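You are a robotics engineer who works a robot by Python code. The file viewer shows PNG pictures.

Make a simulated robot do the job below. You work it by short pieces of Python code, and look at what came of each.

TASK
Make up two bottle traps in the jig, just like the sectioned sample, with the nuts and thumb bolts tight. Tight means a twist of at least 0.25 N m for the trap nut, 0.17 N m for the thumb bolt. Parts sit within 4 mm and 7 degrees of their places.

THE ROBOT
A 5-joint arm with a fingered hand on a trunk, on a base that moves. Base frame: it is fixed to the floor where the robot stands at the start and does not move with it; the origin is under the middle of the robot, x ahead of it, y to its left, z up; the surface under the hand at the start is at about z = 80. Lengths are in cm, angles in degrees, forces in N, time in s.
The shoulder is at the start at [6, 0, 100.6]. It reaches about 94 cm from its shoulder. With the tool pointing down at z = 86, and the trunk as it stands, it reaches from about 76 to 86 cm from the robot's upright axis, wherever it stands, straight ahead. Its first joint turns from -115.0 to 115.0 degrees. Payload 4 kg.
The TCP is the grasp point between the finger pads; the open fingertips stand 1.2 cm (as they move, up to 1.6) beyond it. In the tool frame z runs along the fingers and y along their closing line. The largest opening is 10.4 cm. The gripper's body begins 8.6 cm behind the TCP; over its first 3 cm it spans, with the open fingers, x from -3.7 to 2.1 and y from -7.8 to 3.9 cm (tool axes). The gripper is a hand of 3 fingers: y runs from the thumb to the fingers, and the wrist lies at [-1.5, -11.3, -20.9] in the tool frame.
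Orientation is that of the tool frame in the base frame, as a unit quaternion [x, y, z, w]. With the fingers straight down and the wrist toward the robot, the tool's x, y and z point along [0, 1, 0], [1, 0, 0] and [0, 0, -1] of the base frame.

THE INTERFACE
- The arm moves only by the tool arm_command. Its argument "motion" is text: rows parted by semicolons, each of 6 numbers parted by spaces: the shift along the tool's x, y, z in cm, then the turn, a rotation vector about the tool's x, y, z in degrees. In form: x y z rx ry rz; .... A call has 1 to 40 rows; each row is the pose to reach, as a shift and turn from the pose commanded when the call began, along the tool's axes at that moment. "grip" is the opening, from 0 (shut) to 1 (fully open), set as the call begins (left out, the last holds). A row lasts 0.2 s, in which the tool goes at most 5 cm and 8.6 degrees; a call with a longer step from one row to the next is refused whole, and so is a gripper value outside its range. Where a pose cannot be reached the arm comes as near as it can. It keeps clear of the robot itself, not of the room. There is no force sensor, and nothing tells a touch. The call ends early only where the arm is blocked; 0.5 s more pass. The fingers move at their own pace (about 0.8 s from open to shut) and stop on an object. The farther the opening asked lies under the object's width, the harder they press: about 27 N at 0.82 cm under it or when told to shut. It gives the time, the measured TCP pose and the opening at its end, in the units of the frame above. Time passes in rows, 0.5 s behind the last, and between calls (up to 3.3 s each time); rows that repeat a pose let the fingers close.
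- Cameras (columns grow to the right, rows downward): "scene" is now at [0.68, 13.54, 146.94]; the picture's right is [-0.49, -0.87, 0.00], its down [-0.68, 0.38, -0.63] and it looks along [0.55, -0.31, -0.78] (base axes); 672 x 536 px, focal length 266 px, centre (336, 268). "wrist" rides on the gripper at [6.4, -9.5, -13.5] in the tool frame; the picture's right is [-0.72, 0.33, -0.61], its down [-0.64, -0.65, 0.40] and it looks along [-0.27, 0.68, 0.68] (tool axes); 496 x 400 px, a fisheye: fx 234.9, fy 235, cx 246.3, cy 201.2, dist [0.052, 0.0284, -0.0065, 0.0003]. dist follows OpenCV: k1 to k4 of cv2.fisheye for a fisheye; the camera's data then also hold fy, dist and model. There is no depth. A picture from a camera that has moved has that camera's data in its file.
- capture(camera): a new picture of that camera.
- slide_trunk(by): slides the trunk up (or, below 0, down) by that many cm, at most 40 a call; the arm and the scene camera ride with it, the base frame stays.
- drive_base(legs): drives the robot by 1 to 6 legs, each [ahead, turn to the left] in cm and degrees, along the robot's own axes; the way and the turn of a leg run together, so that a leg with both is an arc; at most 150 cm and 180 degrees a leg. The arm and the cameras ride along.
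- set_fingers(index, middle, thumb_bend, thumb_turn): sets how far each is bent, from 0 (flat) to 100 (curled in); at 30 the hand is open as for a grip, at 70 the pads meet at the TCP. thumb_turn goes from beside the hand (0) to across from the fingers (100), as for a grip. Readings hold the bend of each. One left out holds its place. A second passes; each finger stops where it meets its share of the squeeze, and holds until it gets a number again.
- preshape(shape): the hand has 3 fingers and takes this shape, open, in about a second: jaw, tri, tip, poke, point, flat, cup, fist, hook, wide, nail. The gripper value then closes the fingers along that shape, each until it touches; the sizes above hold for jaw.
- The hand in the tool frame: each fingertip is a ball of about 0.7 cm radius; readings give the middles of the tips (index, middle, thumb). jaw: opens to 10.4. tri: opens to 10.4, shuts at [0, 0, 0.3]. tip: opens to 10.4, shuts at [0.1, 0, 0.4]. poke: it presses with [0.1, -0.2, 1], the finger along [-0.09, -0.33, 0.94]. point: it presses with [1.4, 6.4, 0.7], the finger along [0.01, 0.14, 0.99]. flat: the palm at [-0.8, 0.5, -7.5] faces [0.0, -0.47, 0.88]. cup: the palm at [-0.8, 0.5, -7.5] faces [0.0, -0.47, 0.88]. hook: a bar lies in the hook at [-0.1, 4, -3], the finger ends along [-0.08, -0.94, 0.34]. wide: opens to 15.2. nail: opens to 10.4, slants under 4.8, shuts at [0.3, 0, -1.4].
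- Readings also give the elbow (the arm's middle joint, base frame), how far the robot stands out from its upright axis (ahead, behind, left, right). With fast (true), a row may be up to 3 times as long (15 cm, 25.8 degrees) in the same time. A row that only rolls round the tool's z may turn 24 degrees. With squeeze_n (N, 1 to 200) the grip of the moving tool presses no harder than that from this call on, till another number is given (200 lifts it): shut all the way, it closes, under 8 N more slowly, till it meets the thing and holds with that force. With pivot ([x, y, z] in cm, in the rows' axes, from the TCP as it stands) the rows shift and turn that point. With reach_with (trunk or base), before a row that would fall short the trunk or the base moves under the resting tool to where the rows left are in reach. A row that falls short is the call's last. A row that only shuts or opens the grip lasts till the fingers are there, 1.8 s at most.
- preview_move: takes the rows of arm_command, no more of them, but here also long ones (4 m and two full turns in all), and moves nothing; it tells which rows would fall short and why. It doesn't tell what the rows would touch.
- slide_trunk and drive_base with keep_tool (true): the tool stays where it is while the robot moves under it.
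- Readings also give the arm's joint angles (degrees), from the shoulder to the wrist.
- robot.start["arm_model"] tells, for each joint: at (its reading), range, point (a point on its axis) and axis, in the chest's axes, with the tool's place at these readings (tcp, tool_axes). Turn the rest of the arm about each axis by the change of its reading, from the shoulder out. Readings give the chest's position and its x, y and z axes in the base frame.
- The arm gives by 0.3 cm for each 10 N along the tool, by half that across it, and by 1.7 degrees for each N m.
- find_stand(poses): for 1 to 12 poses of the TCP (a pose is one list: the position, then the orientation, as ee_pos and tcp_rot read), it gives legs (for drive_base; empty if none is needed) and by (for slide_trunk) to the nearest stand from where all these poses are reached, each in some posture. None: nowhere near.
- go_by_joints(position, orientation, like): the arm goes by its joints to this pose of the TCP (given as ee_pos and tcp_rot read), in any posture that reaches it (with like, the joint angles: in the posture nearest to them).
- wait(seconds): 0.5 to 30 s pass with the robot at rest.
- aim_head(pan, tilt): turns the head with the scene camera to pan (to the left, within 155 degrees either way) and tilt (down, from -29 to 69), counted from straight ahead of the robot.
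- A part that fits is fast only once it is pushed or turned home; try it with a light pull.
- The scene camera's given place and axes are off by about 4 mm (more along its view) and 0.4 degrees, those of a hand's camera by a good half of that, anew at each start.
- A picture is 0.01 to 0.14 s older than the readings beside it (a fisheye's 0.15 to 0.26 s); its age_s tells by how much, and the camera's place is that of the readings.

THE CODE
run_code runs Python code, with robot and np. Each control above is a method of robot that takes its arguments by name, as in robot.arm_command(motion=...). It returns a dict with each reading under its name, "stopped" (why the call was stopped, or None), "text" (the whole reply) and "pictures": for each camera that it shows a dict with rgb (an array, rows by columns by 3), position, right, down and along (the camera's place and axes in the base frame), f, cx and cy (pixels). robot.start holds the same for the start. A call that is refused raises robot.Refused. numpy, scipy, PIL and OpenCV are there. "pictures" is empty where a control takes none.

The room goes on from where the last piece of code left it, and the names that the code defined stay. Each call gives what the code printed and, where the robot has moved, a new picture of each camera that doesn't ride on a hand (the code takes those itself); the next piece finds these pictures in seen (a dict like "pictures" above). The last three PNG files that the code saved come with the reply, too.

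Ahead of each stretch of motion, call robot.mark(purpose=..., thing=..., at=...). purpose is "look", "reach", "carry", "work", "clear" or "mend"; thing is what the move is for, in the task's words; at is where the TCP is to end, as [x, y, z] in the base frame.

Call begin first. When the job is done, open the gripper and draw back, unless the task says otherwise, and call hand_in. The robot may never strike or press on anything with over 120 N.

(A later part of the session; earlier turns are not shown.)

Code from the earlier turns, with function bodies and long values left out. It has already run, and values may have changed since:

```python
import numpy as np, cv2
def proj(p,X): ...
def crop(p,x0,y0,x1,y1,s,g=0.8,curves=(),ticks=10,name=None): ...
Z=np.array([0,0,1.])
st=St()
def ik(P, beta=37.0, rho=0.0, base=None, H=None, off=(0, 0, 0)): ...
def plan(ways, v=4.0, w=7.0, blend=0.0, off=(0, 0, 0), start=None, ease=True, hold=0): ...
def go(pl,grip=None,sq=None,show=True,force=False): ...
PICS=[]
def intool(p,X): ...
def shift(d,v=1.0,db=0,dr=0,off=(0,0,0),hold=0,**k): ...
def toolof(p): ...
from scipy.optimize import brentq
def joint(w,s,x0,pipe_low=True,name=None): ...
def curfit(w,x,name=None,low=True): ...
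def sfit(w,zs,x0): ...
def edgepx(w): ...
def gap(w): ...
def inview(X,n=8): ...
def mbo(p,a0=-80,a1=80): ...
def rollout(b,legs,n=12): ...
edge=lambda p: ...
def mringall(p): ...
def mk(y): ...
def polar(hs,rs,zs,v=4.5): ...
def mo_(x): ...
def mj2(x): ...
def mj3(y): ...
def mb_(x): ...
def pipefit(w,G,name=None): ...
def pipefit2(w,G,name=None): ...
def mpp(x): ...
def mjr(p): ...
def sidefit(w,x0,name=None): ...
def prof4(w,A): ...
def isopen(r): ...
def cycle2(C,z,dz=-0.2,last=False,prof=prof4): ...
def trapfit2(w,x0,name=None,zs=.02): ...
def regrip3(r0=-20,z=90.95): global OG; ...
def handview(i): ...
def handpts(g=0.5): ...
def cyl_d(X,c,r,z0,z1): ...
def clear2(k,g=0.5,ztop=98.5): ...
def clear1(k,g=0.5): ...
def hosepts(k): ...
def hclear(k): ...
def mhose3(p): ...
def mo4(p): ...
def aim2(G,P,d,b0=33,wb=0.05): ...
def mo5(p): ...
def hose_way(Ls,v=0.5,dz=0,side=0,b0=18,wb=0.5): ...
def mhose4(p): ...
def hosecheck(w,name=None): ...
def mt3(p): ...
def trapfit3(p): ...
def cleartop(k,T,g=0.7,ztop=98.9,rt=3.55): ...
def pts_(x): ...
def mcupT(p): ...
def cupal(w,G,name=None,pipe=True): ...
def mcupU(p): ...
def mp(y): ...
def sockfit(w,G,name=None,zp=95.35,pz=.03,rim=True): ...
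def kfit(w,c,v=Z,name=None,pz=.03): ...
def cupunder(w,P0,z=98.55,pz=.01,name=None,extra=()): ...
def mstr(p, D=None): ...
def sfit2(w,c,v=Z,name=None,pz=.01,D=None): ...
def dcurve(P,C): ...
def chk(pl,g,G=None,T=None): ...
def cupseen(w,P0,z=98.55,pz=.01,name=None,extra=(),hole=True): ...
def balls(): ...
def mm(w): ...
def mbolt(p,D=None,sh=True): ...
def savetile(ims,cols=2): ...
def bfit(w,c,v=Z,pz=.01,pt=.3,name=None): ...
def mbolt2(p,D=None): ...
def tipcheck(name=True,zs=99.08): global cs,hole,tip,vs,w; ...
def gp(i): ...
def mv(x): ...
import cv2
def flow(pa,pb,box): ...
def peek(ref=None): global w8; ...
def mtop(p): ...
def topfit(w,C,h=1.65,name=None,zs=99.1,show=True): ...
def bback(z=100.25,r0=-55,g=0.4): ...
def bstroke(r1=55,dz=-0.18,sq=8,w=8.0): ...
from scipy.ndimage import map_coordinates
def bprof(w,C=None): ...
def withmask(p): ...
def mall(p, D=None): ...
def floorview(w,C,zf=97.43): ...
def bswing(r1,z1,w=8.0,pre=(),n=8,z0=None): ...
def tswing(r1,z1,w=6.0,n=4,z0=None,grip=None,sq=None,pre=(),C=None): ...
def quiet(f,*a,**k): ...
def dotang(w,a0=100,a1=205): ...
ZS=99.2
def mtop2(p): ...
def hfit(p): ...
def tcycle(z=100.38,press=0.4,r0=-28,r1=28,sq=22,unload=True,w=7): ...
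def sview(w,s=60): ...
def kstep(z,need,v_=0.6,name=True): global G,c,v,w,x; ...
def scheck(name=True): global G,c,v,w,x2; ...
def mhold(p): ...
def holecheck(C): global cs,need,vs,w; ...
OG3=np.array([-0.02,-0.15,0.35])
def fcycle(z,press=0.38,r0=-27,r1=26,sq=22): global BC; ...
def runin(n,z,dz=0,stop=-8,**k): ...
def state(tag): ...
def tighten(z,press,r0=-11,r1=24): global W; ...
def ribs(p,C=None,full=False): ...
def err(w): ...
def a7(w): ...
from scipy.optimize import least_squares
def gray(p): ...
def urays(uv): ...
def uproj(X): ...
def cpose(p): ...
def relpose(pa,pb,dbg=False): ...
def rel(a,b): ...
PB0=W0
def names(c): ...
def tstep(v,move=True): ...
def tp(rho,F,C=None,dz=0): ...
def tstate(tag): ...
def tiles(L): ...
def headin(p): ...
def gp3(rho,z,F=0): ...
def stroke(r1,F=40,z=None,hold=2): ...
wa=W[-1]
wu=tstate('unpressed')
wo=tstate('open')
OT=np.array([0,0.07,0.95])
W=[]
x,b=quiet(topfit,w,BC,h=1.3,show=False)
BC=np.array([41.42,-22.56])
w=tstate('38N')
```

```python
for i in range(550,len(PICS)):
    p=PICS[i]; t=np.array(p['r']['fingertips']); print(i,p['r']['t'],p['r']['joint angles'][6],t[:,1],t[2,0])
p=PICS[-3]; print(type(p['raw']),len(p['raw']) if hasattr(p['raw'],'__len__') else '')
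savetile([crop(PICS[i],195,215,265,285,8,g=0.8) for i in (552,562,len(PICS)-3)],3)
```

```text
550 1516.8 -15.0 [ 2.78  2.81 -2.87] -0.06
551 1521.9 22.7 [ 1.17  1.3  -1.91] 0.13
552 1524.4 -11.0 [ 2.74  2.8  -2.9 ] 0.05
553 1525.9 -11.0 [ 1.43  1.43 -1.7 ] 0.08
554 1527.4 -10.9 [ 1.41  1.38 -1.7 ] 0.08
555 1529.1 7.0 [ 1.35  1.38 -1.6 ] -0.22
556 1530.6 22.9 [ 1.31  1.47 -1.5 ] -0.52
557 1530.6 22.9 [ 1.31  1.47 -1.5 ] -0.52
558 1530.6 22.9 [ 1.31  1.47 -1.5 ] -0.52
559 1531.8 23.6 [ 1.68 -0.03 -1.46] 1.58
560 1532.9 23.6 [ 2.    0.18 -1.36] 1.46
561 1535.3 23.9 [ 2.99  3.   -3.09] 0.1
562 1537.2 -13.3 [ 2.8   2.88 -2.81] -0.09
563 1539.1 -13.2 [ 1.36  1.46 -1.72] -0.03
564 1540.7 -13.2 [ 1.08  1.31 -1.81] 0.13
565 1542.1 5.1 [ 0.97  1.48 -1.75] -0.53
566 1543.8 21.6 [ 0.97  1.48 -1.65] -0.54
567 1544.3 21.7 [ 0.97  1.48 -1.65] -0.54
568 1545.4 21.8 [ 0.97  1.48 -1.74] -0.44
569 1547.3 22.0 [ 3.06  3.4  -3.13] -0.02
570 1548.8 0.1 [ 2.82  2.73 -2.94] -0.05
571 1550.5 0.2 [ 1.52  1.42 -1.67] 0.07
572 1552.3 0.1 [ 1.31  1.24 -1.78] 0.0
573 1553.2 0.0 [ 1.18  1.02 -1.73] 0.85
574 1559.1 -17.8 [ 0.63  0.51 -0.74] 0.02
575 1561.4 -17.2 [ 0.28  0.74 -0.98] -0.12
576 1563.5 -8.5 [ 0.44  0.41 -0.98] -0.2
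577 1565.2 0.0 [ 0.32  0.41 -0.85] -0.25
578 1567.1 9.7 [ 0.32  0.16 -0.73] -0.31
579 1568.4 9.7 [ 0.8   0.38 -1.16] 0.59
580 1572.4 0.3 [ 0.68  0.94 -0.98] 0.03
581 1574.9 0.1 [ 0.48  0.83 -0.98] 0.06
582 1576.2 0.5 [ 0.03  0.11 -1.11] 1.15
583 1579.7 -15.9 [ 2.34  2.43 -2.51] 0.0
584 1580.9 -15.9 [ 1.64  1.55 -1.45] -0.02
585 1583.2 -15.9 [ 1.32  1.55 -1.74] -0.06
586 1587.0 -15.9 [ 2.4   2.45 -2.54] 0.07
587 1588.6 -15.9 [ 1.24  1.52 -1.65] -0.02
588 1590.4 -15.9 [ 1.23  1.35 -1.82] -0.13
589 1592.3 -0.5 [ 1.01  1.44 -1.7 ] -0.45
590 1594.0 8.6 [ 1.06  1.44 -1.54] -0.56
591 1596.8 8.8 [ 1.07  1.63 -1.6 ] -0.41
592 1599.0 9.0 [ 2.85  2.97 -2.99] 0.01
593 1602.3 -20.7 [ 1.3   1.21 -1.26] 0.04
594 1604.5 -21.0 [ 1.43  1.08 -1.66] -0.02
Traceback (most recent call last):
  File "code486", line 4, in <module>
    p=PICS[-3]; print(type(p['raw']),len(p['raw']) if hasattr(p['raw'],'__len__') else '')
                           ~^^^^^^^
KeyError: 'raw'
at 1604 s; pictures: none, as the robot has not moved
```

```python
def enh(p,c,s=14,h=22):
    u=proj(p,np.array([c]))[0]; a=np.asarray(p['rgb'],np.float32)
    M=np.array([[1/s,0,u[0]-h],[0,1/s,u[1]-h]],np.float32)
    im=cv2.warpAffine(a,M,(2*h*s,2*h*s),flags=cv2.INTER_CUBIC|cv2.WARP_INVERSE_MAP)
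    y=im[...,0]; y=np.clip((y-55)/(165-55),0,1)*255
    return np.dstack([y,y,y]).astype(np.uint8)
from PIL import Image, ImageDraw
L=[]
for i in (550,552,562,583,586,561,569,592):
    p=PICS[i]; c,v,_=quiet(sfit2,p,np.array([41.55,-22.47,ZS]),Z,pz=.01)
    im=Image.fromarray(enh(p,c+Z*0.7,s=9)); ImageDraw.Draw(im).text((4,4),str(i),fill=(255,255,0)); L.append(im)
savetile(L,4)
```

```text
Traceback (most recent call last):
  File "code487", line 13, in <module>
    savetile(L,4)
    ~~~~~~~~^^^^^
  File "code348", line 3, in savetile
    h=max(i.shape[0] for i in ims); wd=max(i.shape[1] for i in ims); rows=(len(ims)+cols-1)//cols
  File "code348", line 3, in <genexpr>
    h=max(i.shape[0] for i in ims); wd=max(i.shape[1] for i in ims); rows=(len(ims)+cols-1)//cols
          ^^^^^^^
AttributeError: 'Image' object has no attribute 'shape'. Did you mean: 'save'?
at 1604 s; pictures: none, as the robot has not moved
```

```python
savetile([np.array(i) for i in L],4)
```

```text
at 1604 s; pictures: p377.png
```

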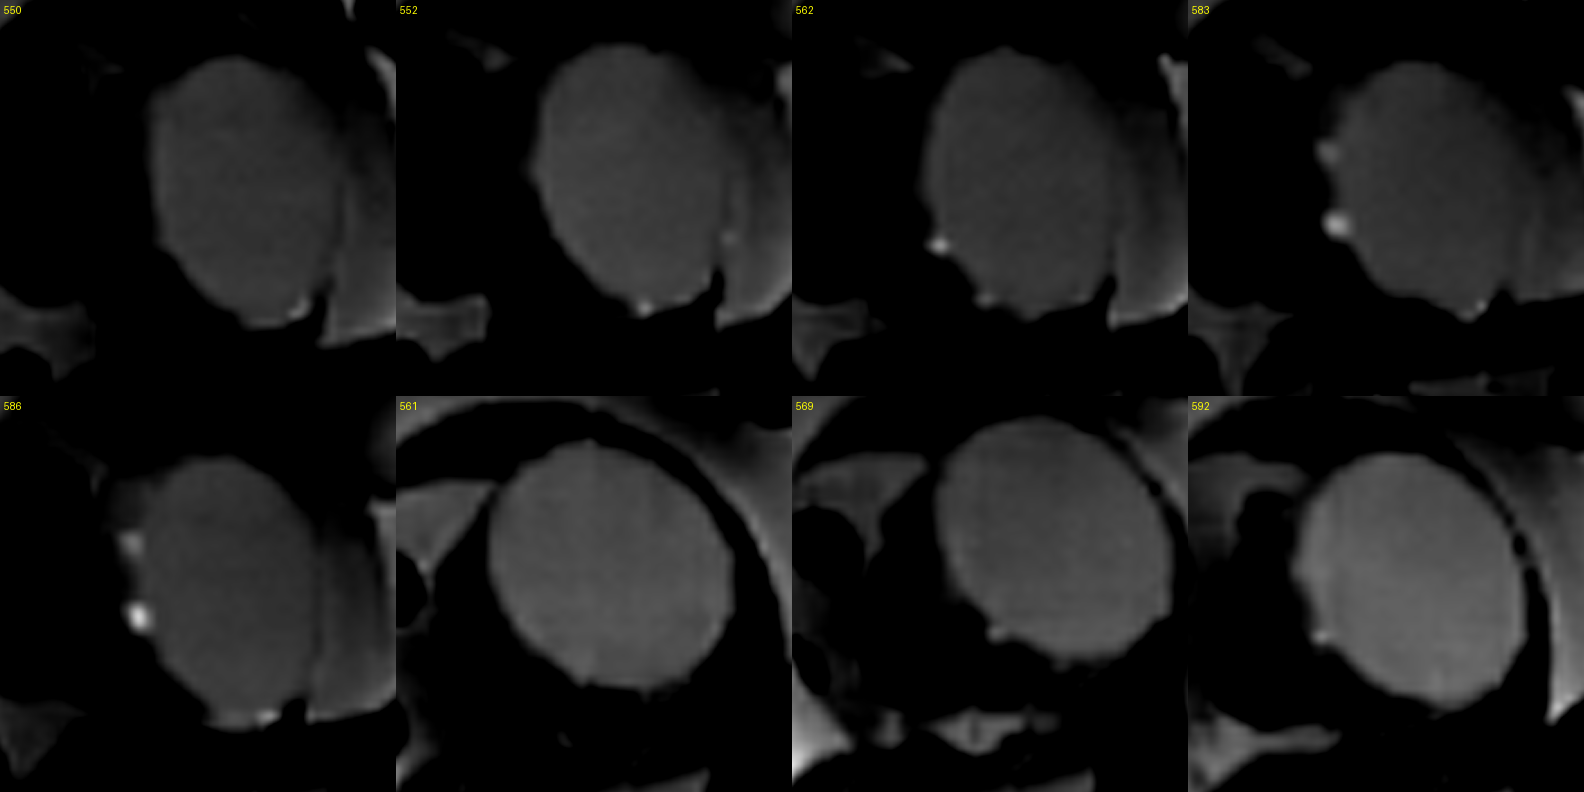

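```python
def unwrap(p,C=(41.55,-22.47),a0=100,a1=260,sc=3):
    c,v,_=quiet(sfit2,p,np.array([*C,ZS]),Z,pz=.01)
    A=np.radians(np.arange(a0,a1,1/sc)); a=np.asarray(p['rgb'],float)
    def samp(rs,hs,ch):
        X=np.array([c+np.outer(np.cos(A),[0,-r,0])+np.outer(np.sin(A),[r,0,0])+Z*h for r,h in zip(rs,hs)])
        uv=proj(p,X.reshape(-1,3)); return map_coordinates(a[...,ch],[uv[:,1],uv[:,0]],order=3).reshape(len(rs),-1)
    side=samp([1.22]*60,np.linspace(1.6,-0.1,60),0); fl=samp(np.linspace(1.1,2.0,30),[-1.668]*30,2)
    side=np.log(side+8); side=side-cv2.GaussianBlur(side,(0,0),sigmaX=9*sc,sigmaY=2)
    im=np.vstack([np.clip(128+side*900,0,255),np.clip(fl*2.5,0,255)]).astype(np.uint8); im=np.dstack([im]*3)
    for k in range(a0+20,a1,30): im[:6,int((k-a0)*sc)]=(255,255,0); im[-5:,int((k-a0)*sc)]=(255,255,0)
    return im
def strips(ids,cols=3,**k):
    L=[]
    for i in ids:
        im=Image.fromarray(unwrap(PICS[i],**k)); ImageDraw.Draw(im).text((2,8),str(i),fill=(255,80,80)); L.append(np.pad(np.array(im),((2,2),(2,2),(0,0))))
    n=(len(L)+cols-1)//cols; L+=[L[0]*0]*(n*cols-len(L))
    savetile([L[c*n+r] for r in range(n) for c in range(cols)],cols)
strips([548,550,552,553,554,555,556,561,562,563,564,565,567,568,569,570,571,572,573,574,575,576,577,578,580,581,583,586,588,589,590,591,592,593,594])
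```

```text
at 1604 s; pictures: p378.png
```

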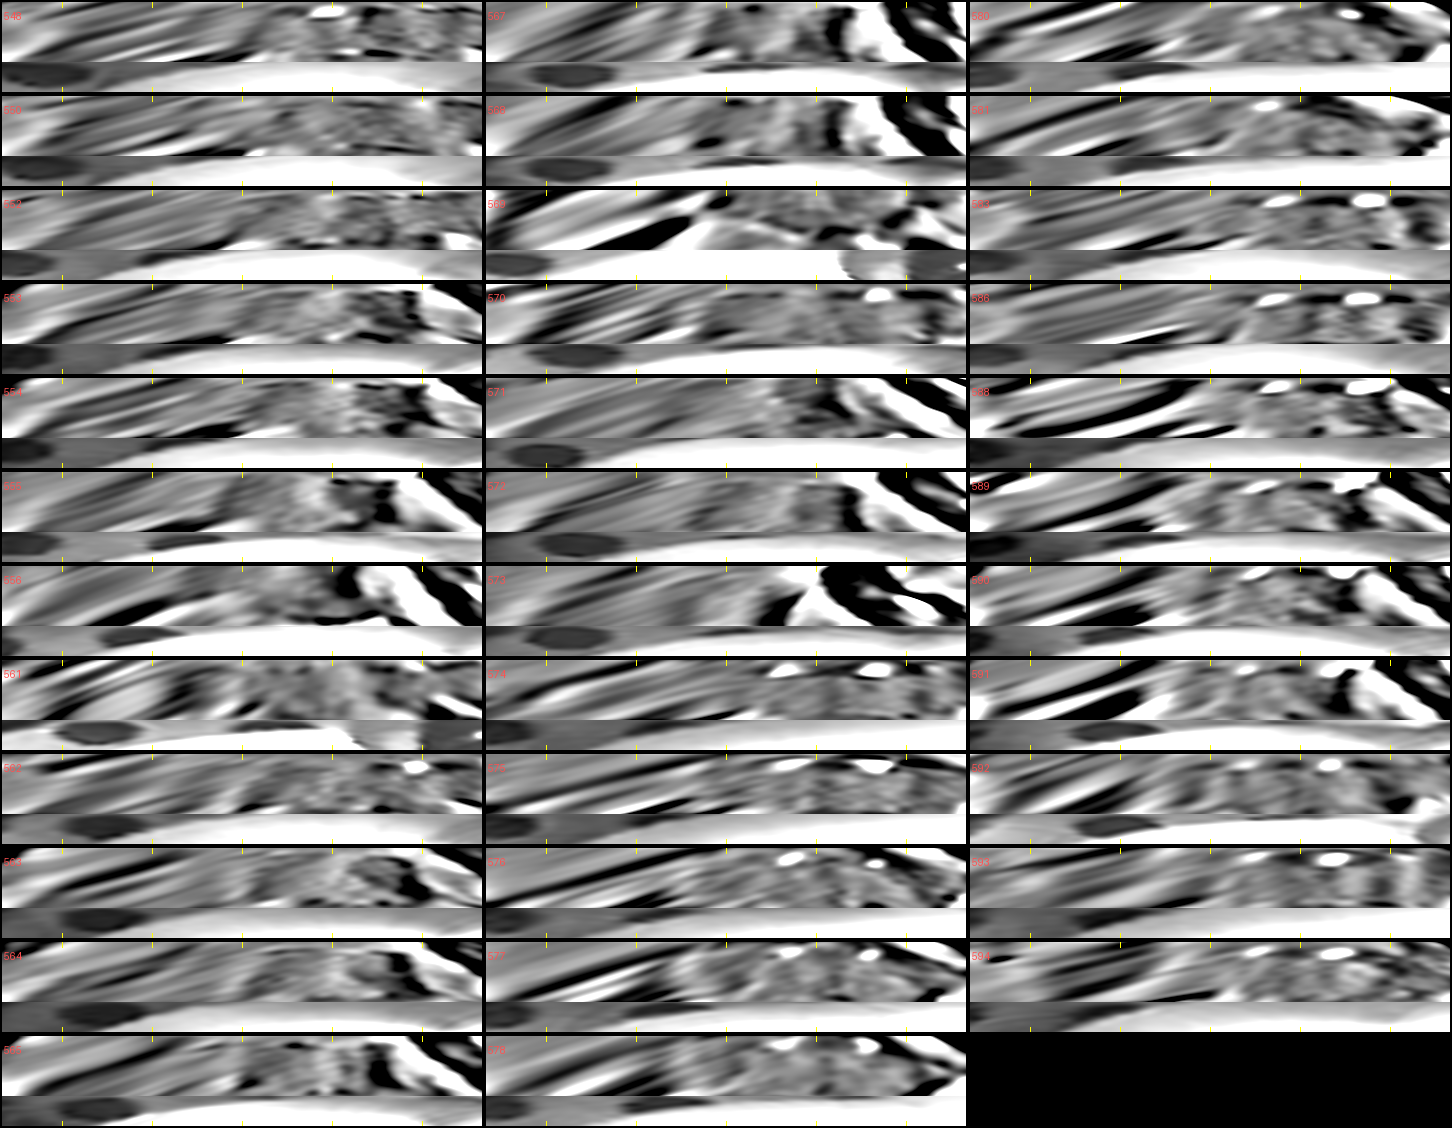

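```python
S=np.array([68.2,-16.2,101.0]); best=[]
for i,p in enumerate(PICS):
    if p.get('model') is None: continue
    try:
        C,R=cpose(p); d=S-C; u=uproj((d@R)[None])[0]
        if 40<u[0]<300 and 30<u[1]<190: best.append((np.linalg.norm(d),i,u.round()))
    except Exception: pass
best.sort(key=lambda x:x[0]); print(best[:8])
ims=[]
for dd,i,u in best[:2]: ims.append(crop(PICS[i],int(u[0])-35,int(u[1])-30,int(u[0])+35,int(u[1])+40,9,g=0.7))
ims.append(crop(PICS[593],5,15,125,135,5.25,g=0.7))
savetile(ims,3)
```

```text
[(np.float64(34.6092026527865), 23, array([200.,  36.])), (np.float64(35.73919854122264), 559, array([156.,  59.])), (np.float64(35.78247524925968), 560, array([156.,  59.])), (np.float64(35.858808462232886), 567, array([163.,  59.])), (np.float64(35.892802576684126), 568, array([163.,  59.])), (np.float64(35.897646546737704), 566, array([163.,  59.])), (np.float64(35.91850345442828), 556, array([156.,  62.])), (np.float64(35.91850345442828), 557, array([156.,  62.]))]
at 1604 s; pictures: p379.png
```

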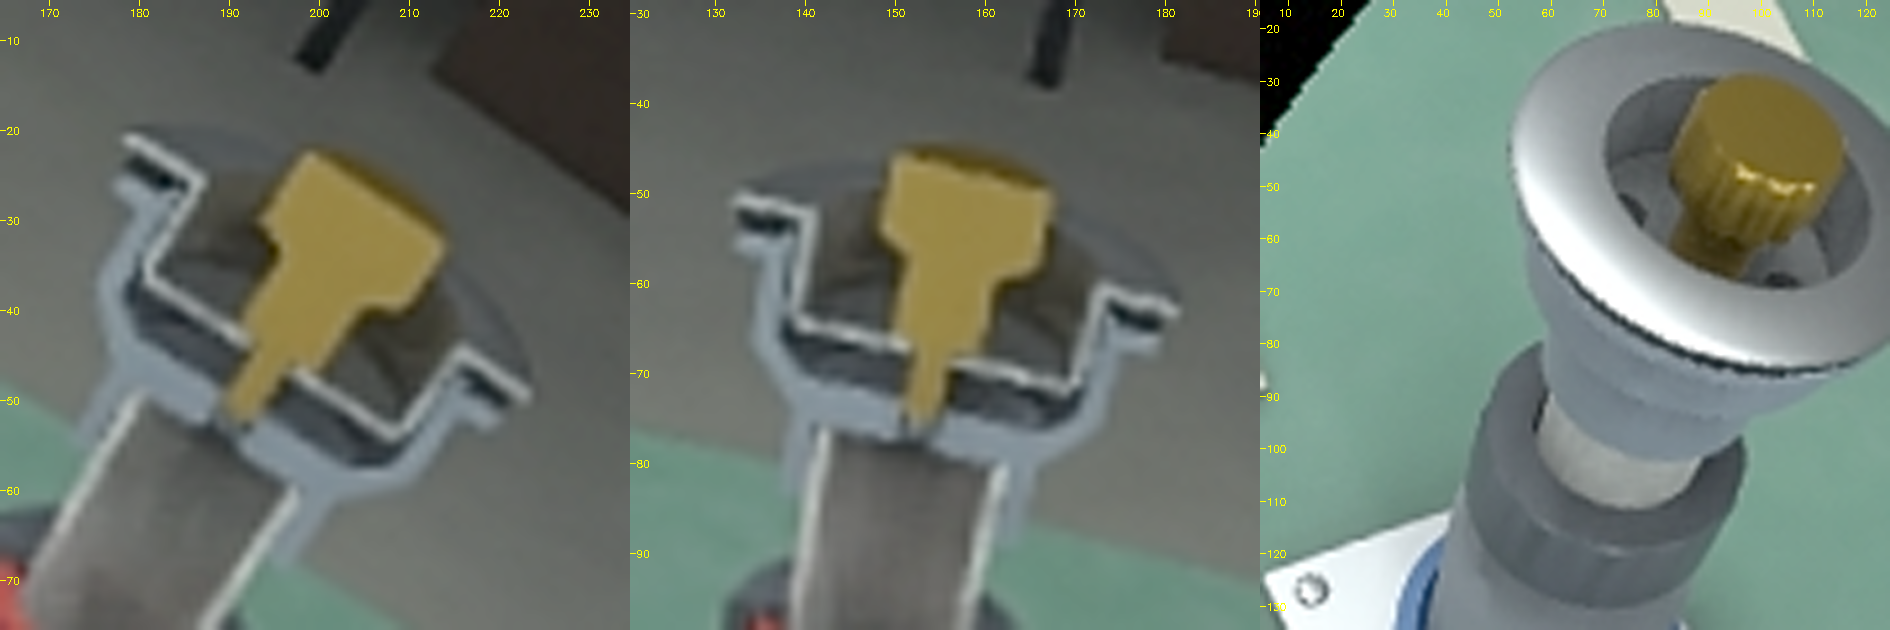

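```python
def c3geom(beta,rho,cx,zm=99.95,xi=0.6,xm=-1.1,xt=0.0,C=None,zt=0.3):
    C=BC if C is None else C
    R=ik(np.array([*C,100.]),beta,rho)['R']; ex,ey,ez=R.T
    hy=ey*[1,1,0]; hy/=np.linalg.norm(hy); hx=np.cross(Z,hy)
    def tipy(P,x,z,r,sg):
        f=lambda y:np.hypot(*((P+R@[x,y,z])[:2]-C))-r
        y0=-((P+R@[x,0,z])[:2]-C)@ey[:2]/(ey[:2]@ey[:2])
        return brentq(f,y0,y0+sg*7)
    def res(P):
        ym=tipy(P,xm,0.4,1.72,1); yt=tipy(P,xt,zt,1.72,-1); m=P+R@[xm,ym,0.4]; t=P+R@[xt,yt,zt]
        return [m[2]-zm,(t-[*C,0])@hx-cx,ym+yt+0.1]
    P0=np.array([*C,100.])-R@[-0.6,0,0.35]
    P=least_squares(res,P0).x
    T=np.array([[xi,tipy(P,xi,0.42,3.95,1),0.42],[xm,tipy(P,xm,0.4,1.72,1),0.4],[xt,tipy(P,xt,zt,1.72,-1),zt]])
    return P,R,T
def c3stat(P,R,T,G,Fi=13.5,Fm=13.5,C=None):
    C=BC if C is None else C
    B=T@R.T+P; n=np.c_[C-B[:,:2],np.zeros(3)]; n/=np.linalg.norm(n,axis=1)[:,None]; Q=B+n*0.6; O=np.array([*C,99.5])
    def forces(u): return np.array([[u[0],-Fi,u[1]],[u[2],-Fm,u[3]],[G,Fi+Fm,u[4]]])@R.T
    def res(u): F=forces(u); return np.r_[F.sum(0),np.cross(Q-O,F).sum(0)]
    F=forces(least_squares(res,np.zeros(5)).x); N=(F*n).sum(1); mu=np.linalg.norm(F-N[:,None]*n,axis=1)/N
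    return -np.cross(Q-O,F)[1:,2].sum()/100,mu,B[:,2]
for beta,rho in ((37,-56),(33,-56),(33,-45),(30,-35)):
  for cx in (0.6,0.75,0.9):
    P,R,T=c3geom(beta,rho,cx); s=''
    for G in (0,2,4):
        t,mu,z=c3stat(P,R,T,G); s+=' | G%d T %.2f mu %s'%(G,t,mu.round(2))
    print(beta,rho,cx,'z',z.round(2),'y',T[:,1].round(2),s)
```

```text
37 -56 0.6 z [ 98.58  99.95 100.18] y [ 3.95  1.58 -1.68]  | G0 T 0.12 mu [0.42 0.31 0.44] | G2 T 0.17 mu [0.47 0.63 0.53] | G4 T 0.22 mu [0.57 1.03 0.63]
37 -56 0.75 z [ 98.6   99.95 100.17] y [ 3.86  1.56 -1.66]  | G0 T 0.13 mu [0.44 0.26 0.54] | G2 T 0.18 mu [0.51 0.54 0.63] | G4 T 0.23 mu [0.61 0.9  0.74]
37 -56 0.9 z [ 98.61  99.95 100.15] y [ 3.76  1.53 -1.63]  | G0 T 0.14 mu [0.47 0.24 0.65] | G2 T 0.19 mu [0.55 0.47 0.76] | G4 T 0.24 mu [0.66 0.78 0.88]
33 -56 0.6 z [ 98.53  99.95 100.4 ] y [ 4.02  1.59 -1.69]  | G0 T 0.11 mu [0.48 0.36 0.49] | G2 T 0.16 mu [0.53 0.67 0.58] | G4 T 0.22 mu [0.62 1.09 0.68]
33 -56 0.75 z [ 98.55  99.95 100.39] y [ 3.93  1.57 -1.67]  | G0 T 0.12 mu [0.5  0.32 0.58] | G2 T 0.18 mu [0.56 0.59 0.68] | G4 T 0.23 mu [0.66 0.95 0.79]
33 -56 0.9 z [ 98.57  99.95 100.37] y [ 3.82  1.54 -1.64]  | G0 T 0.13 mu [0.52 0.31 0.69] | G2 T 0.19 mu [0.6  0.51 0.8 ] | G4 T 0.24 mu [0.71 0.82 0.93]
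33 -45 0.6 z [ 98.82  99.95 100.26] y [ 3.9   1.58 -1.68]  | G0 T 0.13 mu [0.42 0.35 0.44] | G2 T 0.18 mu [0.51 0.68 0.53] | G4 T 0.24 mu [0.63 1.1  0.63]
33 -45 0.75 z [ 98.84  99.95 100.25] y [ 3.8   1.57 -1.67]  | G0 T 0.14 mu [0.44 0.28 0.54] | G2 T 0.19 mu [0.55 0.57 0.64] | G4 T 0.25 mu [0.68 0.94 0.74]
33 -45 0.9 z [ 98.85  99.95 100.24] y [ 3.69  1.54 -1.64]  | G0 T 0.15 mu [0.47 0.25 0.65] | G2 T 0.21 mu [0.58 0.48 0.76] | G4 T 0.26 mu [0.73 0.8  0.89]
30 -35 0.6 z [ 99.    99.95 100.37] y [ 3.87  1.59 -1.69]  | G0 T 0.13 mu [0.43 0.38 0.45] | G2 T 0.19 mu [0.55 0.72 0.54] | G4 T 0.25 mu [0.69 1.15 0.63]
30 -35 0.75 z [ 99.02  99.95 100.36] y [ 3.76  1.58 -1.68]  | G0 T 0.14 mu [0.46 0.31 0.55] | G2 T 0.20 mu [0.58 0.6  0.64] | G4 T 0.26 mu [0.74 0.98 0.75]
30 -35 0.9 z [ 99.03  99.95 100.35] y [ 3.66  1.55 -1.65]  | G0 T 0.15 mu [0.48 0.27 0.66] | G2 T 0.21 mu [0.62 0.5  0.77] | G4 T 0.28 mu [0.79 0.83 0.9 ]
at 1604 s; pictures: none, as the robot has not moved
```

```python
robot.mark(purpose='mend',thing='thumb bolt of the right trap',at=[41.65,-22.45,100.9])
BC=np.array([41.53,-22.48]); ZG=100.55
go(plan([(*gp3(-21,101.0),0.4)],off=OG3,w=5,v=1),show=False)
go(plan([(*gp3(-19,101.0),0.2),(*gp3(-13,ZG),0.25)],off=OG3,w=4,v=1,hold=1),grip=0.33,show=False); W=[]; w=tstate('open'); headin(w)
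robot.mark(purpose='work',thing='thumb bolt of the right trap',at=[41.65,-22.45,100.4])
go(shift((0,0,0)),grip=0,sq=200,show=False); w=tstate('shut'); headin(w); t=np.array(st.r['fingertips'])
if min(t[0,1],t[1,1])<0.75 or t[2,1]>-1.25 or max(t[0,1],t[1,1])>1.8 or st.r['bend'][2]>63: print('BAD CLOSE')
else:
    go(plan([(*gp3(-13,ZG-0.3,50),0.4)],off=OG3,w=5,v=1,hold=2),show=False); w=tstate('pressed'); headin(w); rel(W[1],w)
tiles(W)
```

```text
open rho -13 dq [-0.1 -0.3 -0.1  0.8 -0.1] dP [-0.05 -0.12  0.24] dot (109.0, 9.5, [41.65, -22.61, 99.2]) tips [[0.78, 2.48, 0.37], [-0.91, 2.41, 0.31], [-0.06, -2.65, 0.34]] wind -0.01 ball z [100.57 100.86 100.74]
   a7 -0.14 e [ 0.23  0.02 -0.18] d [-0.03 -0.01 -0.16] bend [57.0, 57.0, 55.0, 100.0] q [23.4, 37.3, 0.0, 139.4, 0.0, -34.1, -13.1]
   force tool [-6. -2. -6.] stopped None
   rim [ 41.12 -22.05 100.31] v [ 0.056 -0.024  0.998] head in tool [ 0.26 -0.57 -0.63] tip r [3.07 3.25 2.13] tip az [ 94.  64. -81.] dz [-1.07 -0.78 -0.9 ] holes (109.0, 9.5) (254.0, 6.4)
shut rho -13 dq [-0.1 -0.6  0.   0.6  0. ] dP [-0.09  0.11  0.42] dot (141.0, 29.5, [41.35, -22.5, 99.31]) tips [[0.94, 1.28, 0.4], [-0.93, 1.39, 0.42], [-0.05, -1.26, 0.32]] wind 0.05 ball z [100.77 101.   100.98]
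   a7 -0.05 e [-0.02  0.01 -0.07] d [ 0.02 -0.01 -0.4 ] bend [66.0, 64.0, 66.0, 100.0] q [23.4, 37.2, 0.0, 139.5, 0.0, -34.4, -13.0]
   force tool [  2.  -4. -14.] stopped None
   rim [ 41.34 -22.49  99.32] v [-0.024 -0.015  1.   ] head in tool [-0.08 -0.33  0.66] tip r [1.92 1.9  0.93] tip az [120.  62. -97.] dz [0.12 0.35 0.33] holes (129.0, 7.7) (228.0, 9.0)
BAD CLOSE
at 1609 s; pictures: scene, p380.png
```

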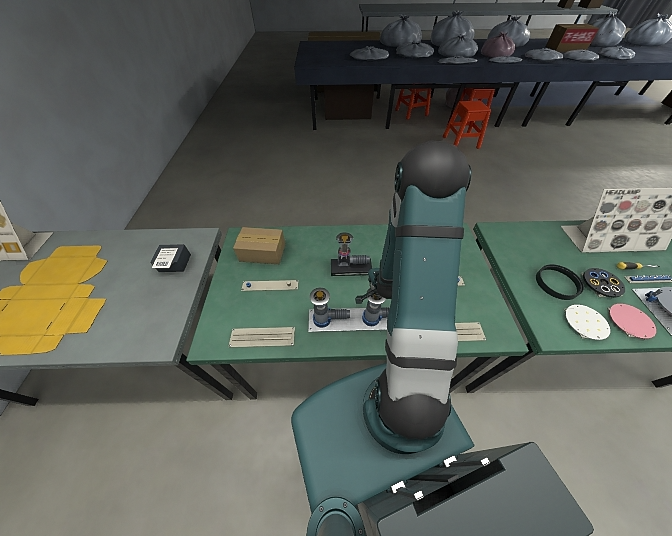

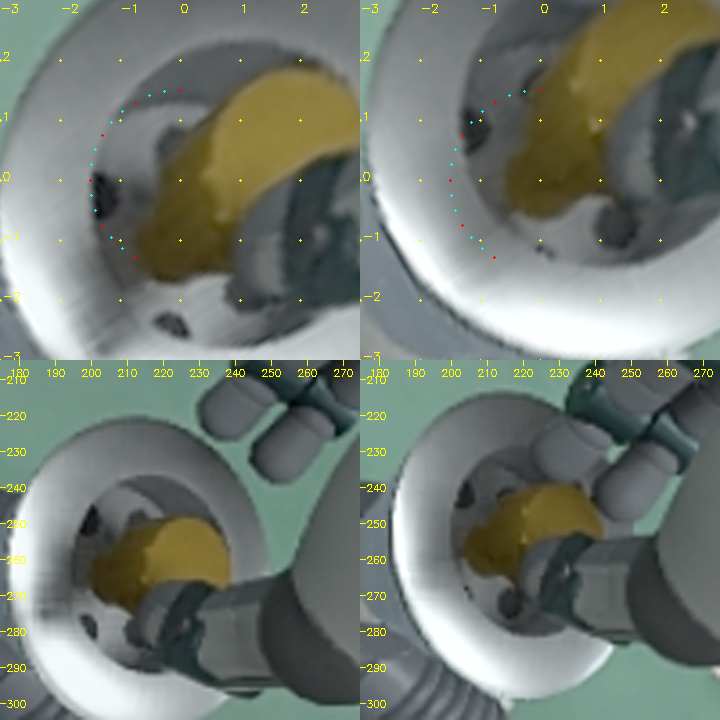

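```python
robot.mark(purpose='mend',thing='thumb bolt of the right trap',at=[41.65,-22.45,100.9])
go(plan([(*gp3(-13,101.5),0.5)],off=OG3,w=5,v=1),show=False); print(st.r['fingertips'])
go(plan([(*gp3(-13,101.5),0.2),(*gp3(-13,101.35),0.08),(*gp3(-13,100.5),0.4)],off=OG3,w=4,v=1,hold=1),grip=0.35,show=False); W=[]; w=tstate('open'); headin(w)
x,b=quiet(topfit,w,BC,h=1.3,show=False); print('top',b.round(2),'h %.2f'%x[5],'in tool',intool(w,b).round(2))
savetile([crop(w,100,180,300,380,3,g=0.8),sview(w)],2)
```

```text
[[0.92, 0.88, 0.38], [-0.66, 1.42, 0.5], [-0.32, -0.96, 0.36]]
open rho -13 dq [-0.1  0.3 -0.  -0.1  0. ] dP [-0.14 -0.01 -0.14] dot (141.0, 36.4, [41.44, -22.38, 99.2]) tips [[0.88, 2.62, 0.42], [-0.94, 2.55, 0.41], [0.04, -2.62, 0.32]] wind -0.07 ball z [100.12 100.38 100.34]
   a7 -0.06 e [ 0.08  0.01 -0.08] d [ 0.11 -0.11  0.17] bend [55.0, 56.0, 56.0, 100.0] q [23.4, 38.2, 0.0, 139.4, 0.0, -35.2, -13.0]
   force tool [ 4. -9.  5.] stopped None
   rim [ 41.43 -22.38  99.22] v [ 0.012 -0.005  1.   ] head in tool [-0.04 -0.14  0.12] tip r [2.89 2.85 2.48] tip az [105.  68. -94.] dz [-0.43 -0.17 -0.21] holes (129.0, 10.1) (240.0, 6.6)
top [ 41.57 -22.57 100.29] h 1.33 in tool [-0.19  0.01  0.4 ]
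at 1612 s; pictures: scene, p381.png
```

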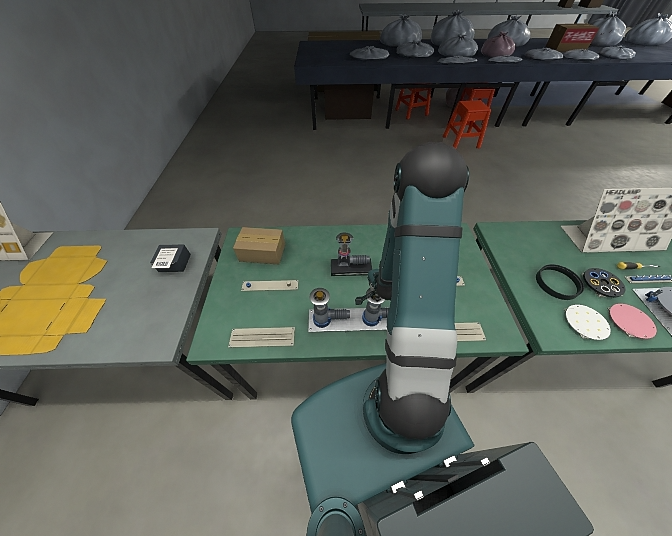

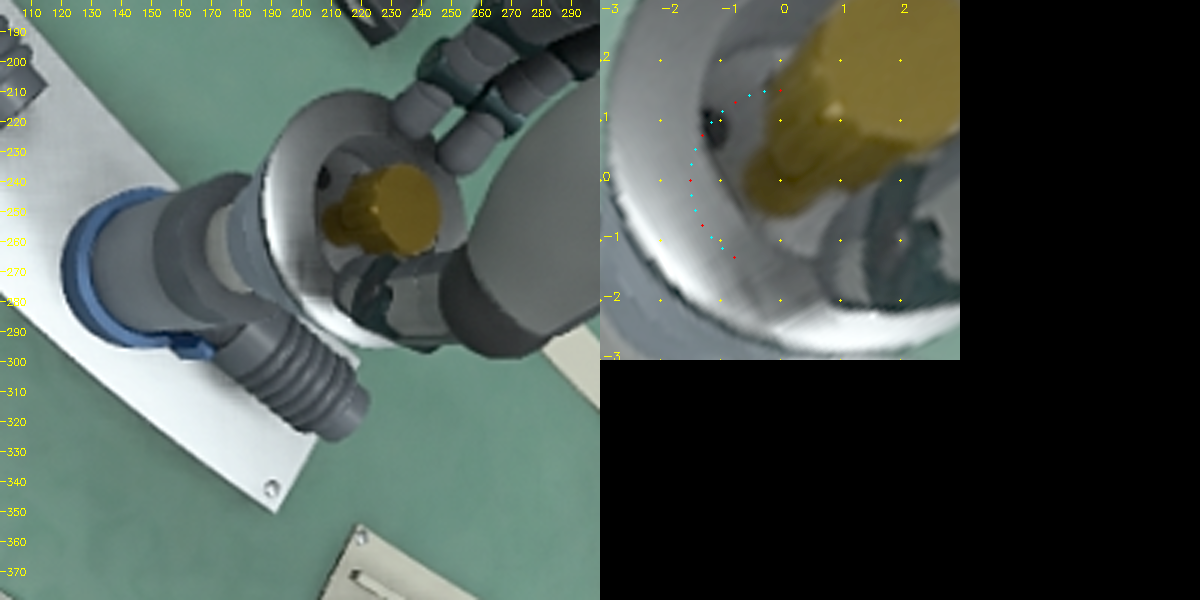

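```python
robot.mark(purpose='work',thing='thumb bolt of the right trap',at=[41.65,-22.45,100.4]); ZG=100.5
go(shift((0,0,0)),grip=0,sq=200,show=False); w=tstate('shut'); headin(w); t=np.array(st.r['fingertips'])
if min(t[0,1],t[1,1])<0.75 or t[2,1]>-1.4 or max(t[0,1],t[1,1])>1.8 or st.r['bend'][2]>63: print('BAD CLOSE')
else:
    go(plan([(*gp3(-13,ZG-0.3,50),0.4)],off=OG3,w=5,v=1,hold=2),show=False); w=tstate('pressed'); headin(w); rel(W[1],w)
tiles(W)
```

```text
shut rho -13 dq [-0.1  0.2 -0.  -0.2  0. ] dP [-0.15 -0.01 -0.11] dot (141.0, 32.3, [41.57, -22.52, 99.2]) tips [[0.93, 1.2, 0.46], [-0.78, 1.58, 0.32], [0.0, -1.58, 0.34]] wind 0.08 ball z [100.13 100.5  100.38]
   a7 -0.06 e [ 0.   -0.01 -0.06] d [ 0.09 -0.09  0.12] bend [66.0, 64.0, 63.0, 100.0] q [23.4, 38.1, 0.0, 139.4, 0.0, -35.3, -13.0]
   force tool [ 3. -8.  4.] stopped None
   rim [ 41.5  -22.47  99.36] v [0.011 0.021 1.   ] head in tool [-0.14 -0.09  0.04] tip r [1.63 1.8  1.49] tip az [125.  65. -96.] dz [-0.56 -0.19 -0.31] holes (129.0, 6.5) (240.0, 11.9)
pressed rho -13 dq [-0.1 -2.2  0.6  1.   0. ] dP [-0.03  0.11  1.15] dot (147.0, 20.8, [41.49, -22.68, 99.45]) tips [[1.04, 0.93, 0.28], [-0.87, 1.5, 0.34], [0.02, -1.75, 0.22]] wind 0.07 ball z [99.59 99.81 99.77]
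   a7 -0.20 e [-0.59 -0.14 -0.14] d [-0.06  0.08 -1.11] bend [70.0, 65.0, 62.0, 100.0] q [23.5, 40.0, 0.0, 138.6, 0.0, -36.9, -13.0]
   force tool [ -4.   1. -38.] stopped None
   rim [ 41.49 -22.67  99.45] v [-0.002  0.042  0.999] head in tool [-0.34 -0.25 -0.74] tip r [1.7  1.88 1.51] tip az [ 133.   66. -101.] dz [-1.19 -0.98 -1.01] holes (106.0, 5.8) (254.0, 6.7)
  a7 -0.21 e [-0.63 -0.34 -0.  ] dP [0.09 0.08 1.18] n 63 121 0.11 thumb x 0.02
at 1616 s; pictures: scene, p382.png
```

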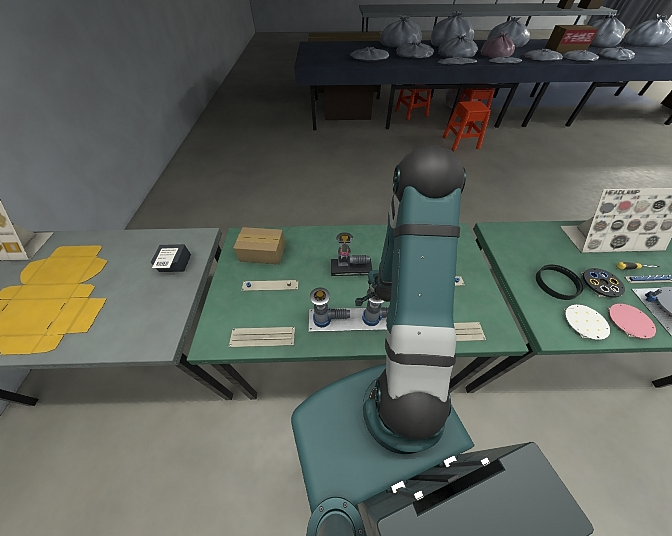

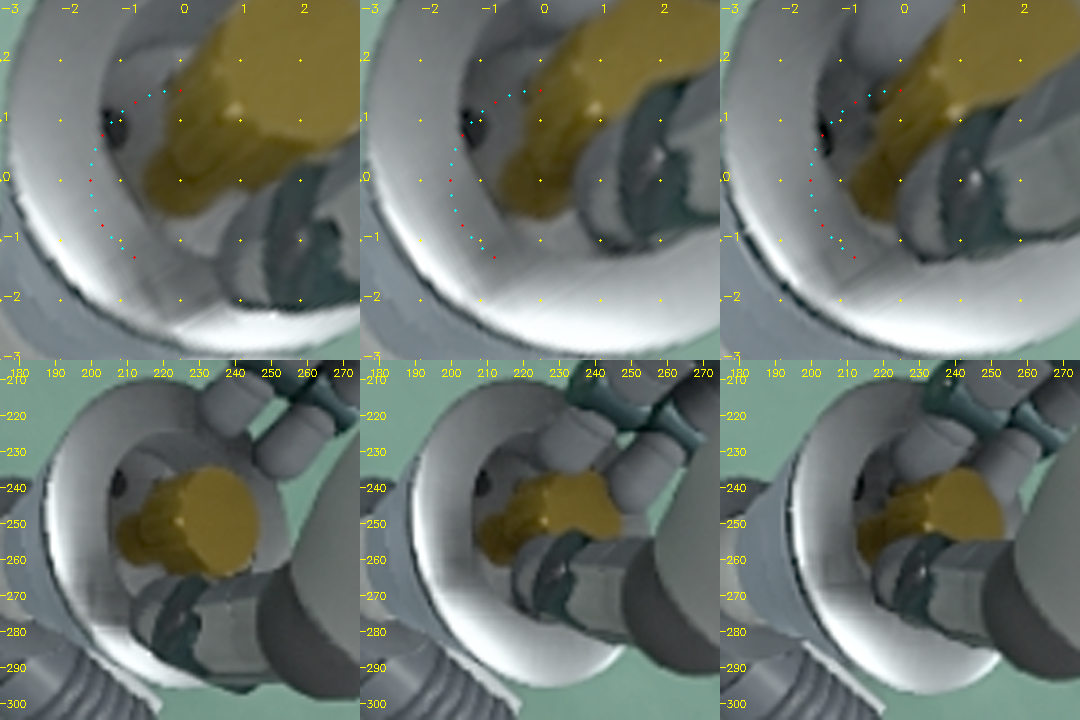

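```python
robot.mark(purpose='clear',thing='thumb bolt of the right trap',at=[41.65,-22.45,101.3])
go(plan([(*gp3(-13,99.9),0.4)],off=OG3,w=5,v=1),show=False); W=[]; w=tstate('unpressed')
go(plan([(*gp3(-13,100.6),0.22),(*gp3(-13,101.0),0.4)],off=OG3,w=5,v=1,hold=1),grip=0.35,show=False); w=tstate('open'); headin(w)
x,b=quiet(topfit,w,BC,h=1.3,show=False); print('top',b.round(2),'h %.2f'%x[5],'in tool',intool(w,b).round(2))
savetile([crop(p,100,180,300,380,3,g=0.8) for p in W],2)
```

```text
unpressed rho -13 dq [-0.1  0.1  0.1 -0.4  0. ] dP [-0.18  0.01  0.13] dot (133.0, 27.0, [41.51, -22.73, 99.2]) tips [[1.04, 0.93, 0.28], [-0.87, 1.5, 0.34], [0.02, -1.75, 0.22]] wind 0.07 ball z [ 99.89 100.1  100.09]
   a7 -0.03 e [-0.17 -0.04 -0.01] d [ 0.01 -0.07 -0.07] bend [69.0, 64.0, 62.0, 100.0] q [23.4, 39.2, 0.0, 139.2, 0.0, -36.3, -13.0]
   force tool [-0. -9. -3.] stopped None
open rho -13 dq [-0.1  0.2 -0.2 -0.1  0. ] dP [-0.1   0.01 -0.01] dot (144.0, 36.9, [41.62, -22.49, 99.2]) tips [[0.94, 2.6, 0.39], [-0.87, 2.56, 0.35], [0.03, -2.62, 0.24]] wind 0.00 ball z [100.79 101.08 101.07]
   a7 -0.08 e [ 0.07 -0.06 -0.06] d [ 0.01 -0.04  0.04] bend [56.0, 56.0, 55.0, 100.0] q [23.4, 37.1, 0.0, 139.6, 0.0, -34.4, -13.0]
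   force tool [ 0. -5.  1.] stopped None
   rim [ 41.57 -22.46  99.27] v [0.001 0.006 1.   ] head in tool [ 0.05 -0.07  0.7 ] tip r [2.82 2.77 2.55] tip az [106.  69. -94.] dz [0.18 0.47 0.47] holes (129.0, 4.9) (231.0, 3.5)
top [ 41.53 -22.5  100.57] h 1.30 in tool [ 0.01 -0.11  0.74]
at 1620 s; pictures: scene, p383.png
```

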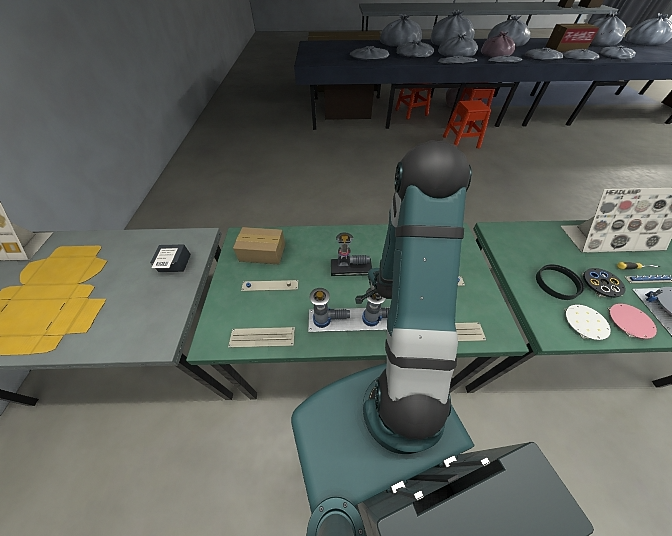

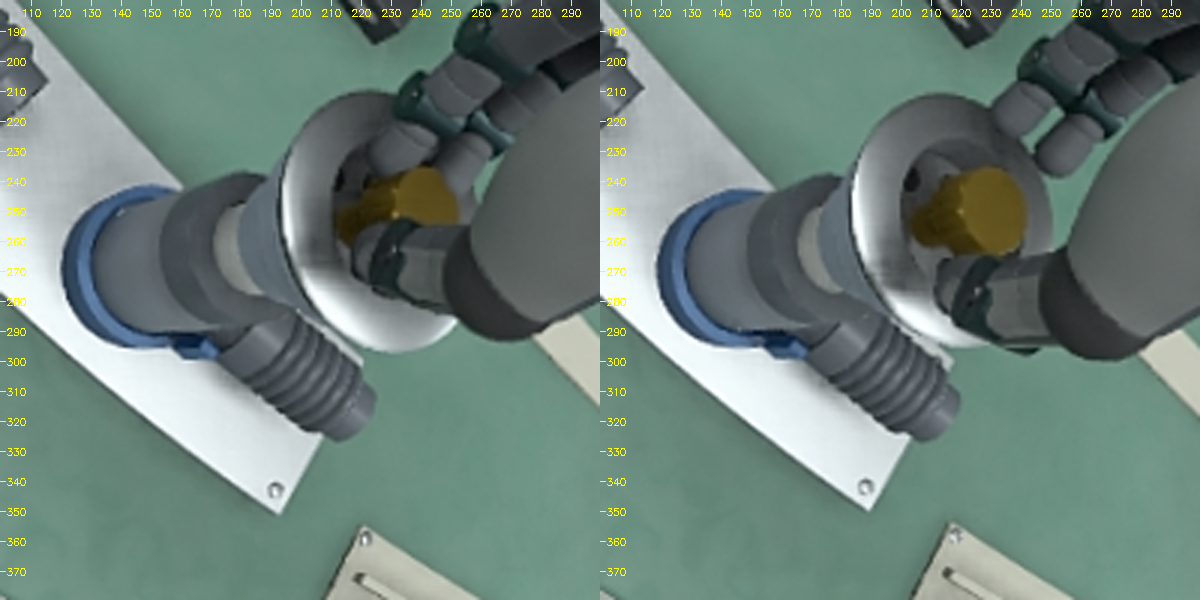

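```python
BC=np.array([41.62,-22.47]); OP=np.array([-0.55,-0.05,0.35]); B7,R7=35.0,-25.0
robot.mark(purpose='reach',thing='thumb bolt of the right trap',at=[41.6,-21.9,101.1])
st.r=robot.set_fingers(index=53,middle=60,thumb_bend=60,thumb_turn=100); print(st.r['fingertips'],st.r['bend'])
go(plan([(*BC,101.15,(st.beta+B7)/2,-19,0.4),(*BC,100.85,B7,R7,0.4)],off=OP,w=4,v=1,hold=2),show=False); W=[]; w=tstate('hover')
def c7info(p,C=None):
    C=BC if C is None else C
    best=None
    x,b=quiet(topfit,p,C,h=1.33,show=False)
    c,v,_=quiet(sfit2,p,np.array([*C,ZS]),Z,pz=.01); Pt,Rt=toolof(p); t=np.array(p['r']['fingertips']); B=t@Rt.T+Pt
    hy=Rt[:,1]*[1,1,0]; hy/=np.linalg.norm(hy); hx=np.cross(Z,hy); d=B-c
    print('   rim',c.round(2),'top',b.round(2),'balls left',(d@hx).round(2),'fwd',(d@hy).round(2),'r',np.hypot(d[:,0],d[:,1]).round(2),'z',B[:,2].round(2))
    return c,d@hx,d@hy
c7info(w); savetile([crop(w,160,190,290,320,5,g=0.7),sview(w)],2)
```

```text
[[0.55, 2.91, 0.37], [-1.11, 2.08, 0.27], [-0.06, -2.1, 0.35]] [53.0, 60.0, 59.0, 100.0]
hover rho -25 dq [-0.1  0.2 -0.1 -0.   0.4] dP [-0.03  0.16 -0.07] dot (143.0, 36.2, [41.55, -22.4, 99.2]) tips [[0.55, 2.91, 0.37], [-1.11, 2.08, 0.27], [-0.06, -2.1, 0.35]] wind -0.22 ball z [100.26 100.81 100.81]
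   a7 0.35 e [0.05 0.27 0.23] d [0.15 0.01 0.05] bend [53.0, 60.0, 59.0, 100.0] q [21.5, 36.8, 0.0, 138.3, 0.0, -30.1, -24.6]
   force tool [11.  0.  1.] stopped None
   rim [ 41.55 -22.4   99.2 ] top [ 41.48 -22.41 100.51] balls left [ 1.11 -0.48  0.53] fwd [ 2.99  2.2  -1.99] r [3.19 2.25 2.06] z [100.26 100.81 100.81]
at 1623 s; pictures: scene, p384.png
```

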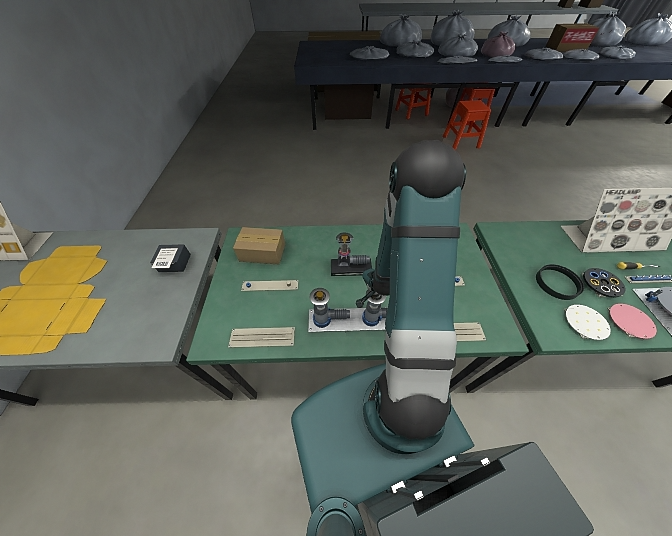

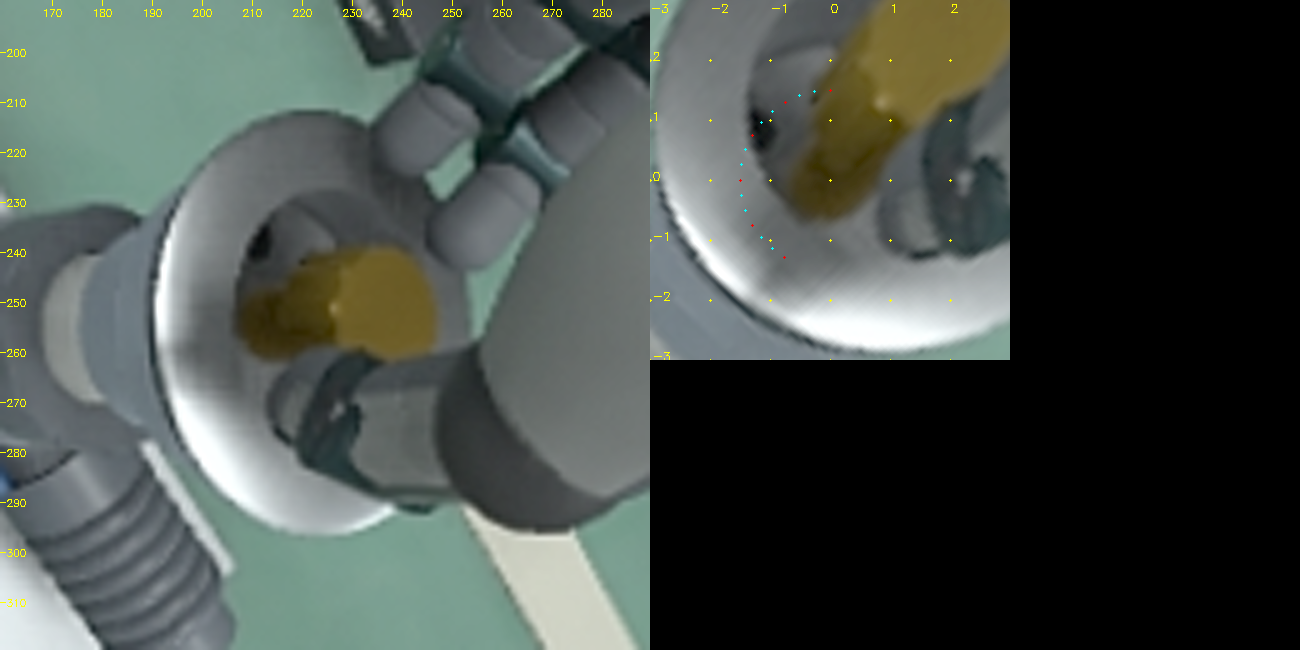

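```python
def p7(F,z0=100.52,C=None):
    C=BC if C is None else C
    R=ik(np.array([*C,z0]),B7,R7,off=OP)['R']; g=R@np.diag([.015,.015,.03])@R.T@np.array([0,0,F])+Z*0.014*F
    return (*(np.array([*C,z0])-g),B7,R7)
robot.mark(purpose='work',thing='thumb bolt of the right trap',at=[41.6,-21.9,100.4])
go(plan([(*p7(0),0.35),(*p7(30),0.35)],off=OP,w=4,v=1,hold=2),show=False); w=tstate('held'); c7info(w); rel(W[0],w)
savetile([crop(p,160,190,290,320,4,g=0.7) for p in W]+[sview(p) for p in W],2)
```

```text
held rho -25 dq [-0.8 -1.2  0.7 -1.4  1.2] dP [0.32 0.41 1.22] dot (146.0, 23.7, [41.61, -22.48, 99.2]) tips [[0.57, 2.8, 0.33], [-1.06, 1.93, 0.33], [-0.03, -2.21, 0.35]] wind -0.22 ball z [ 99.94 100.37 100.28]
   a7 0.53 e [-1.96  0.04  0.63] d [ 0.21  0.49 -1.21] bend [54.0, 61.0, 61.0, 100.0] q [20.9, 38.5, 0.0, 138.2, 0.0, -33.6, -23.8]
   force tool [  8.  26. -42.] stopped None
   rim [ 41.61 -22.48  99.2 ] top [ 42.15 -22.43 100.36] balls left [ 1.49 -0.09  0.91] fwd [ 3.4   2.55 -1.6 ] r [3.72 2.55 1.84] z [ 99.94 100.37 100.28]
  a7 0.05 e [-1.93 -0.55  0.47] dP [0.4  0.66 1.05] n 37 136 0.18 thumb x -0.03
at 1625 s; pictures: scene, p385.png
```

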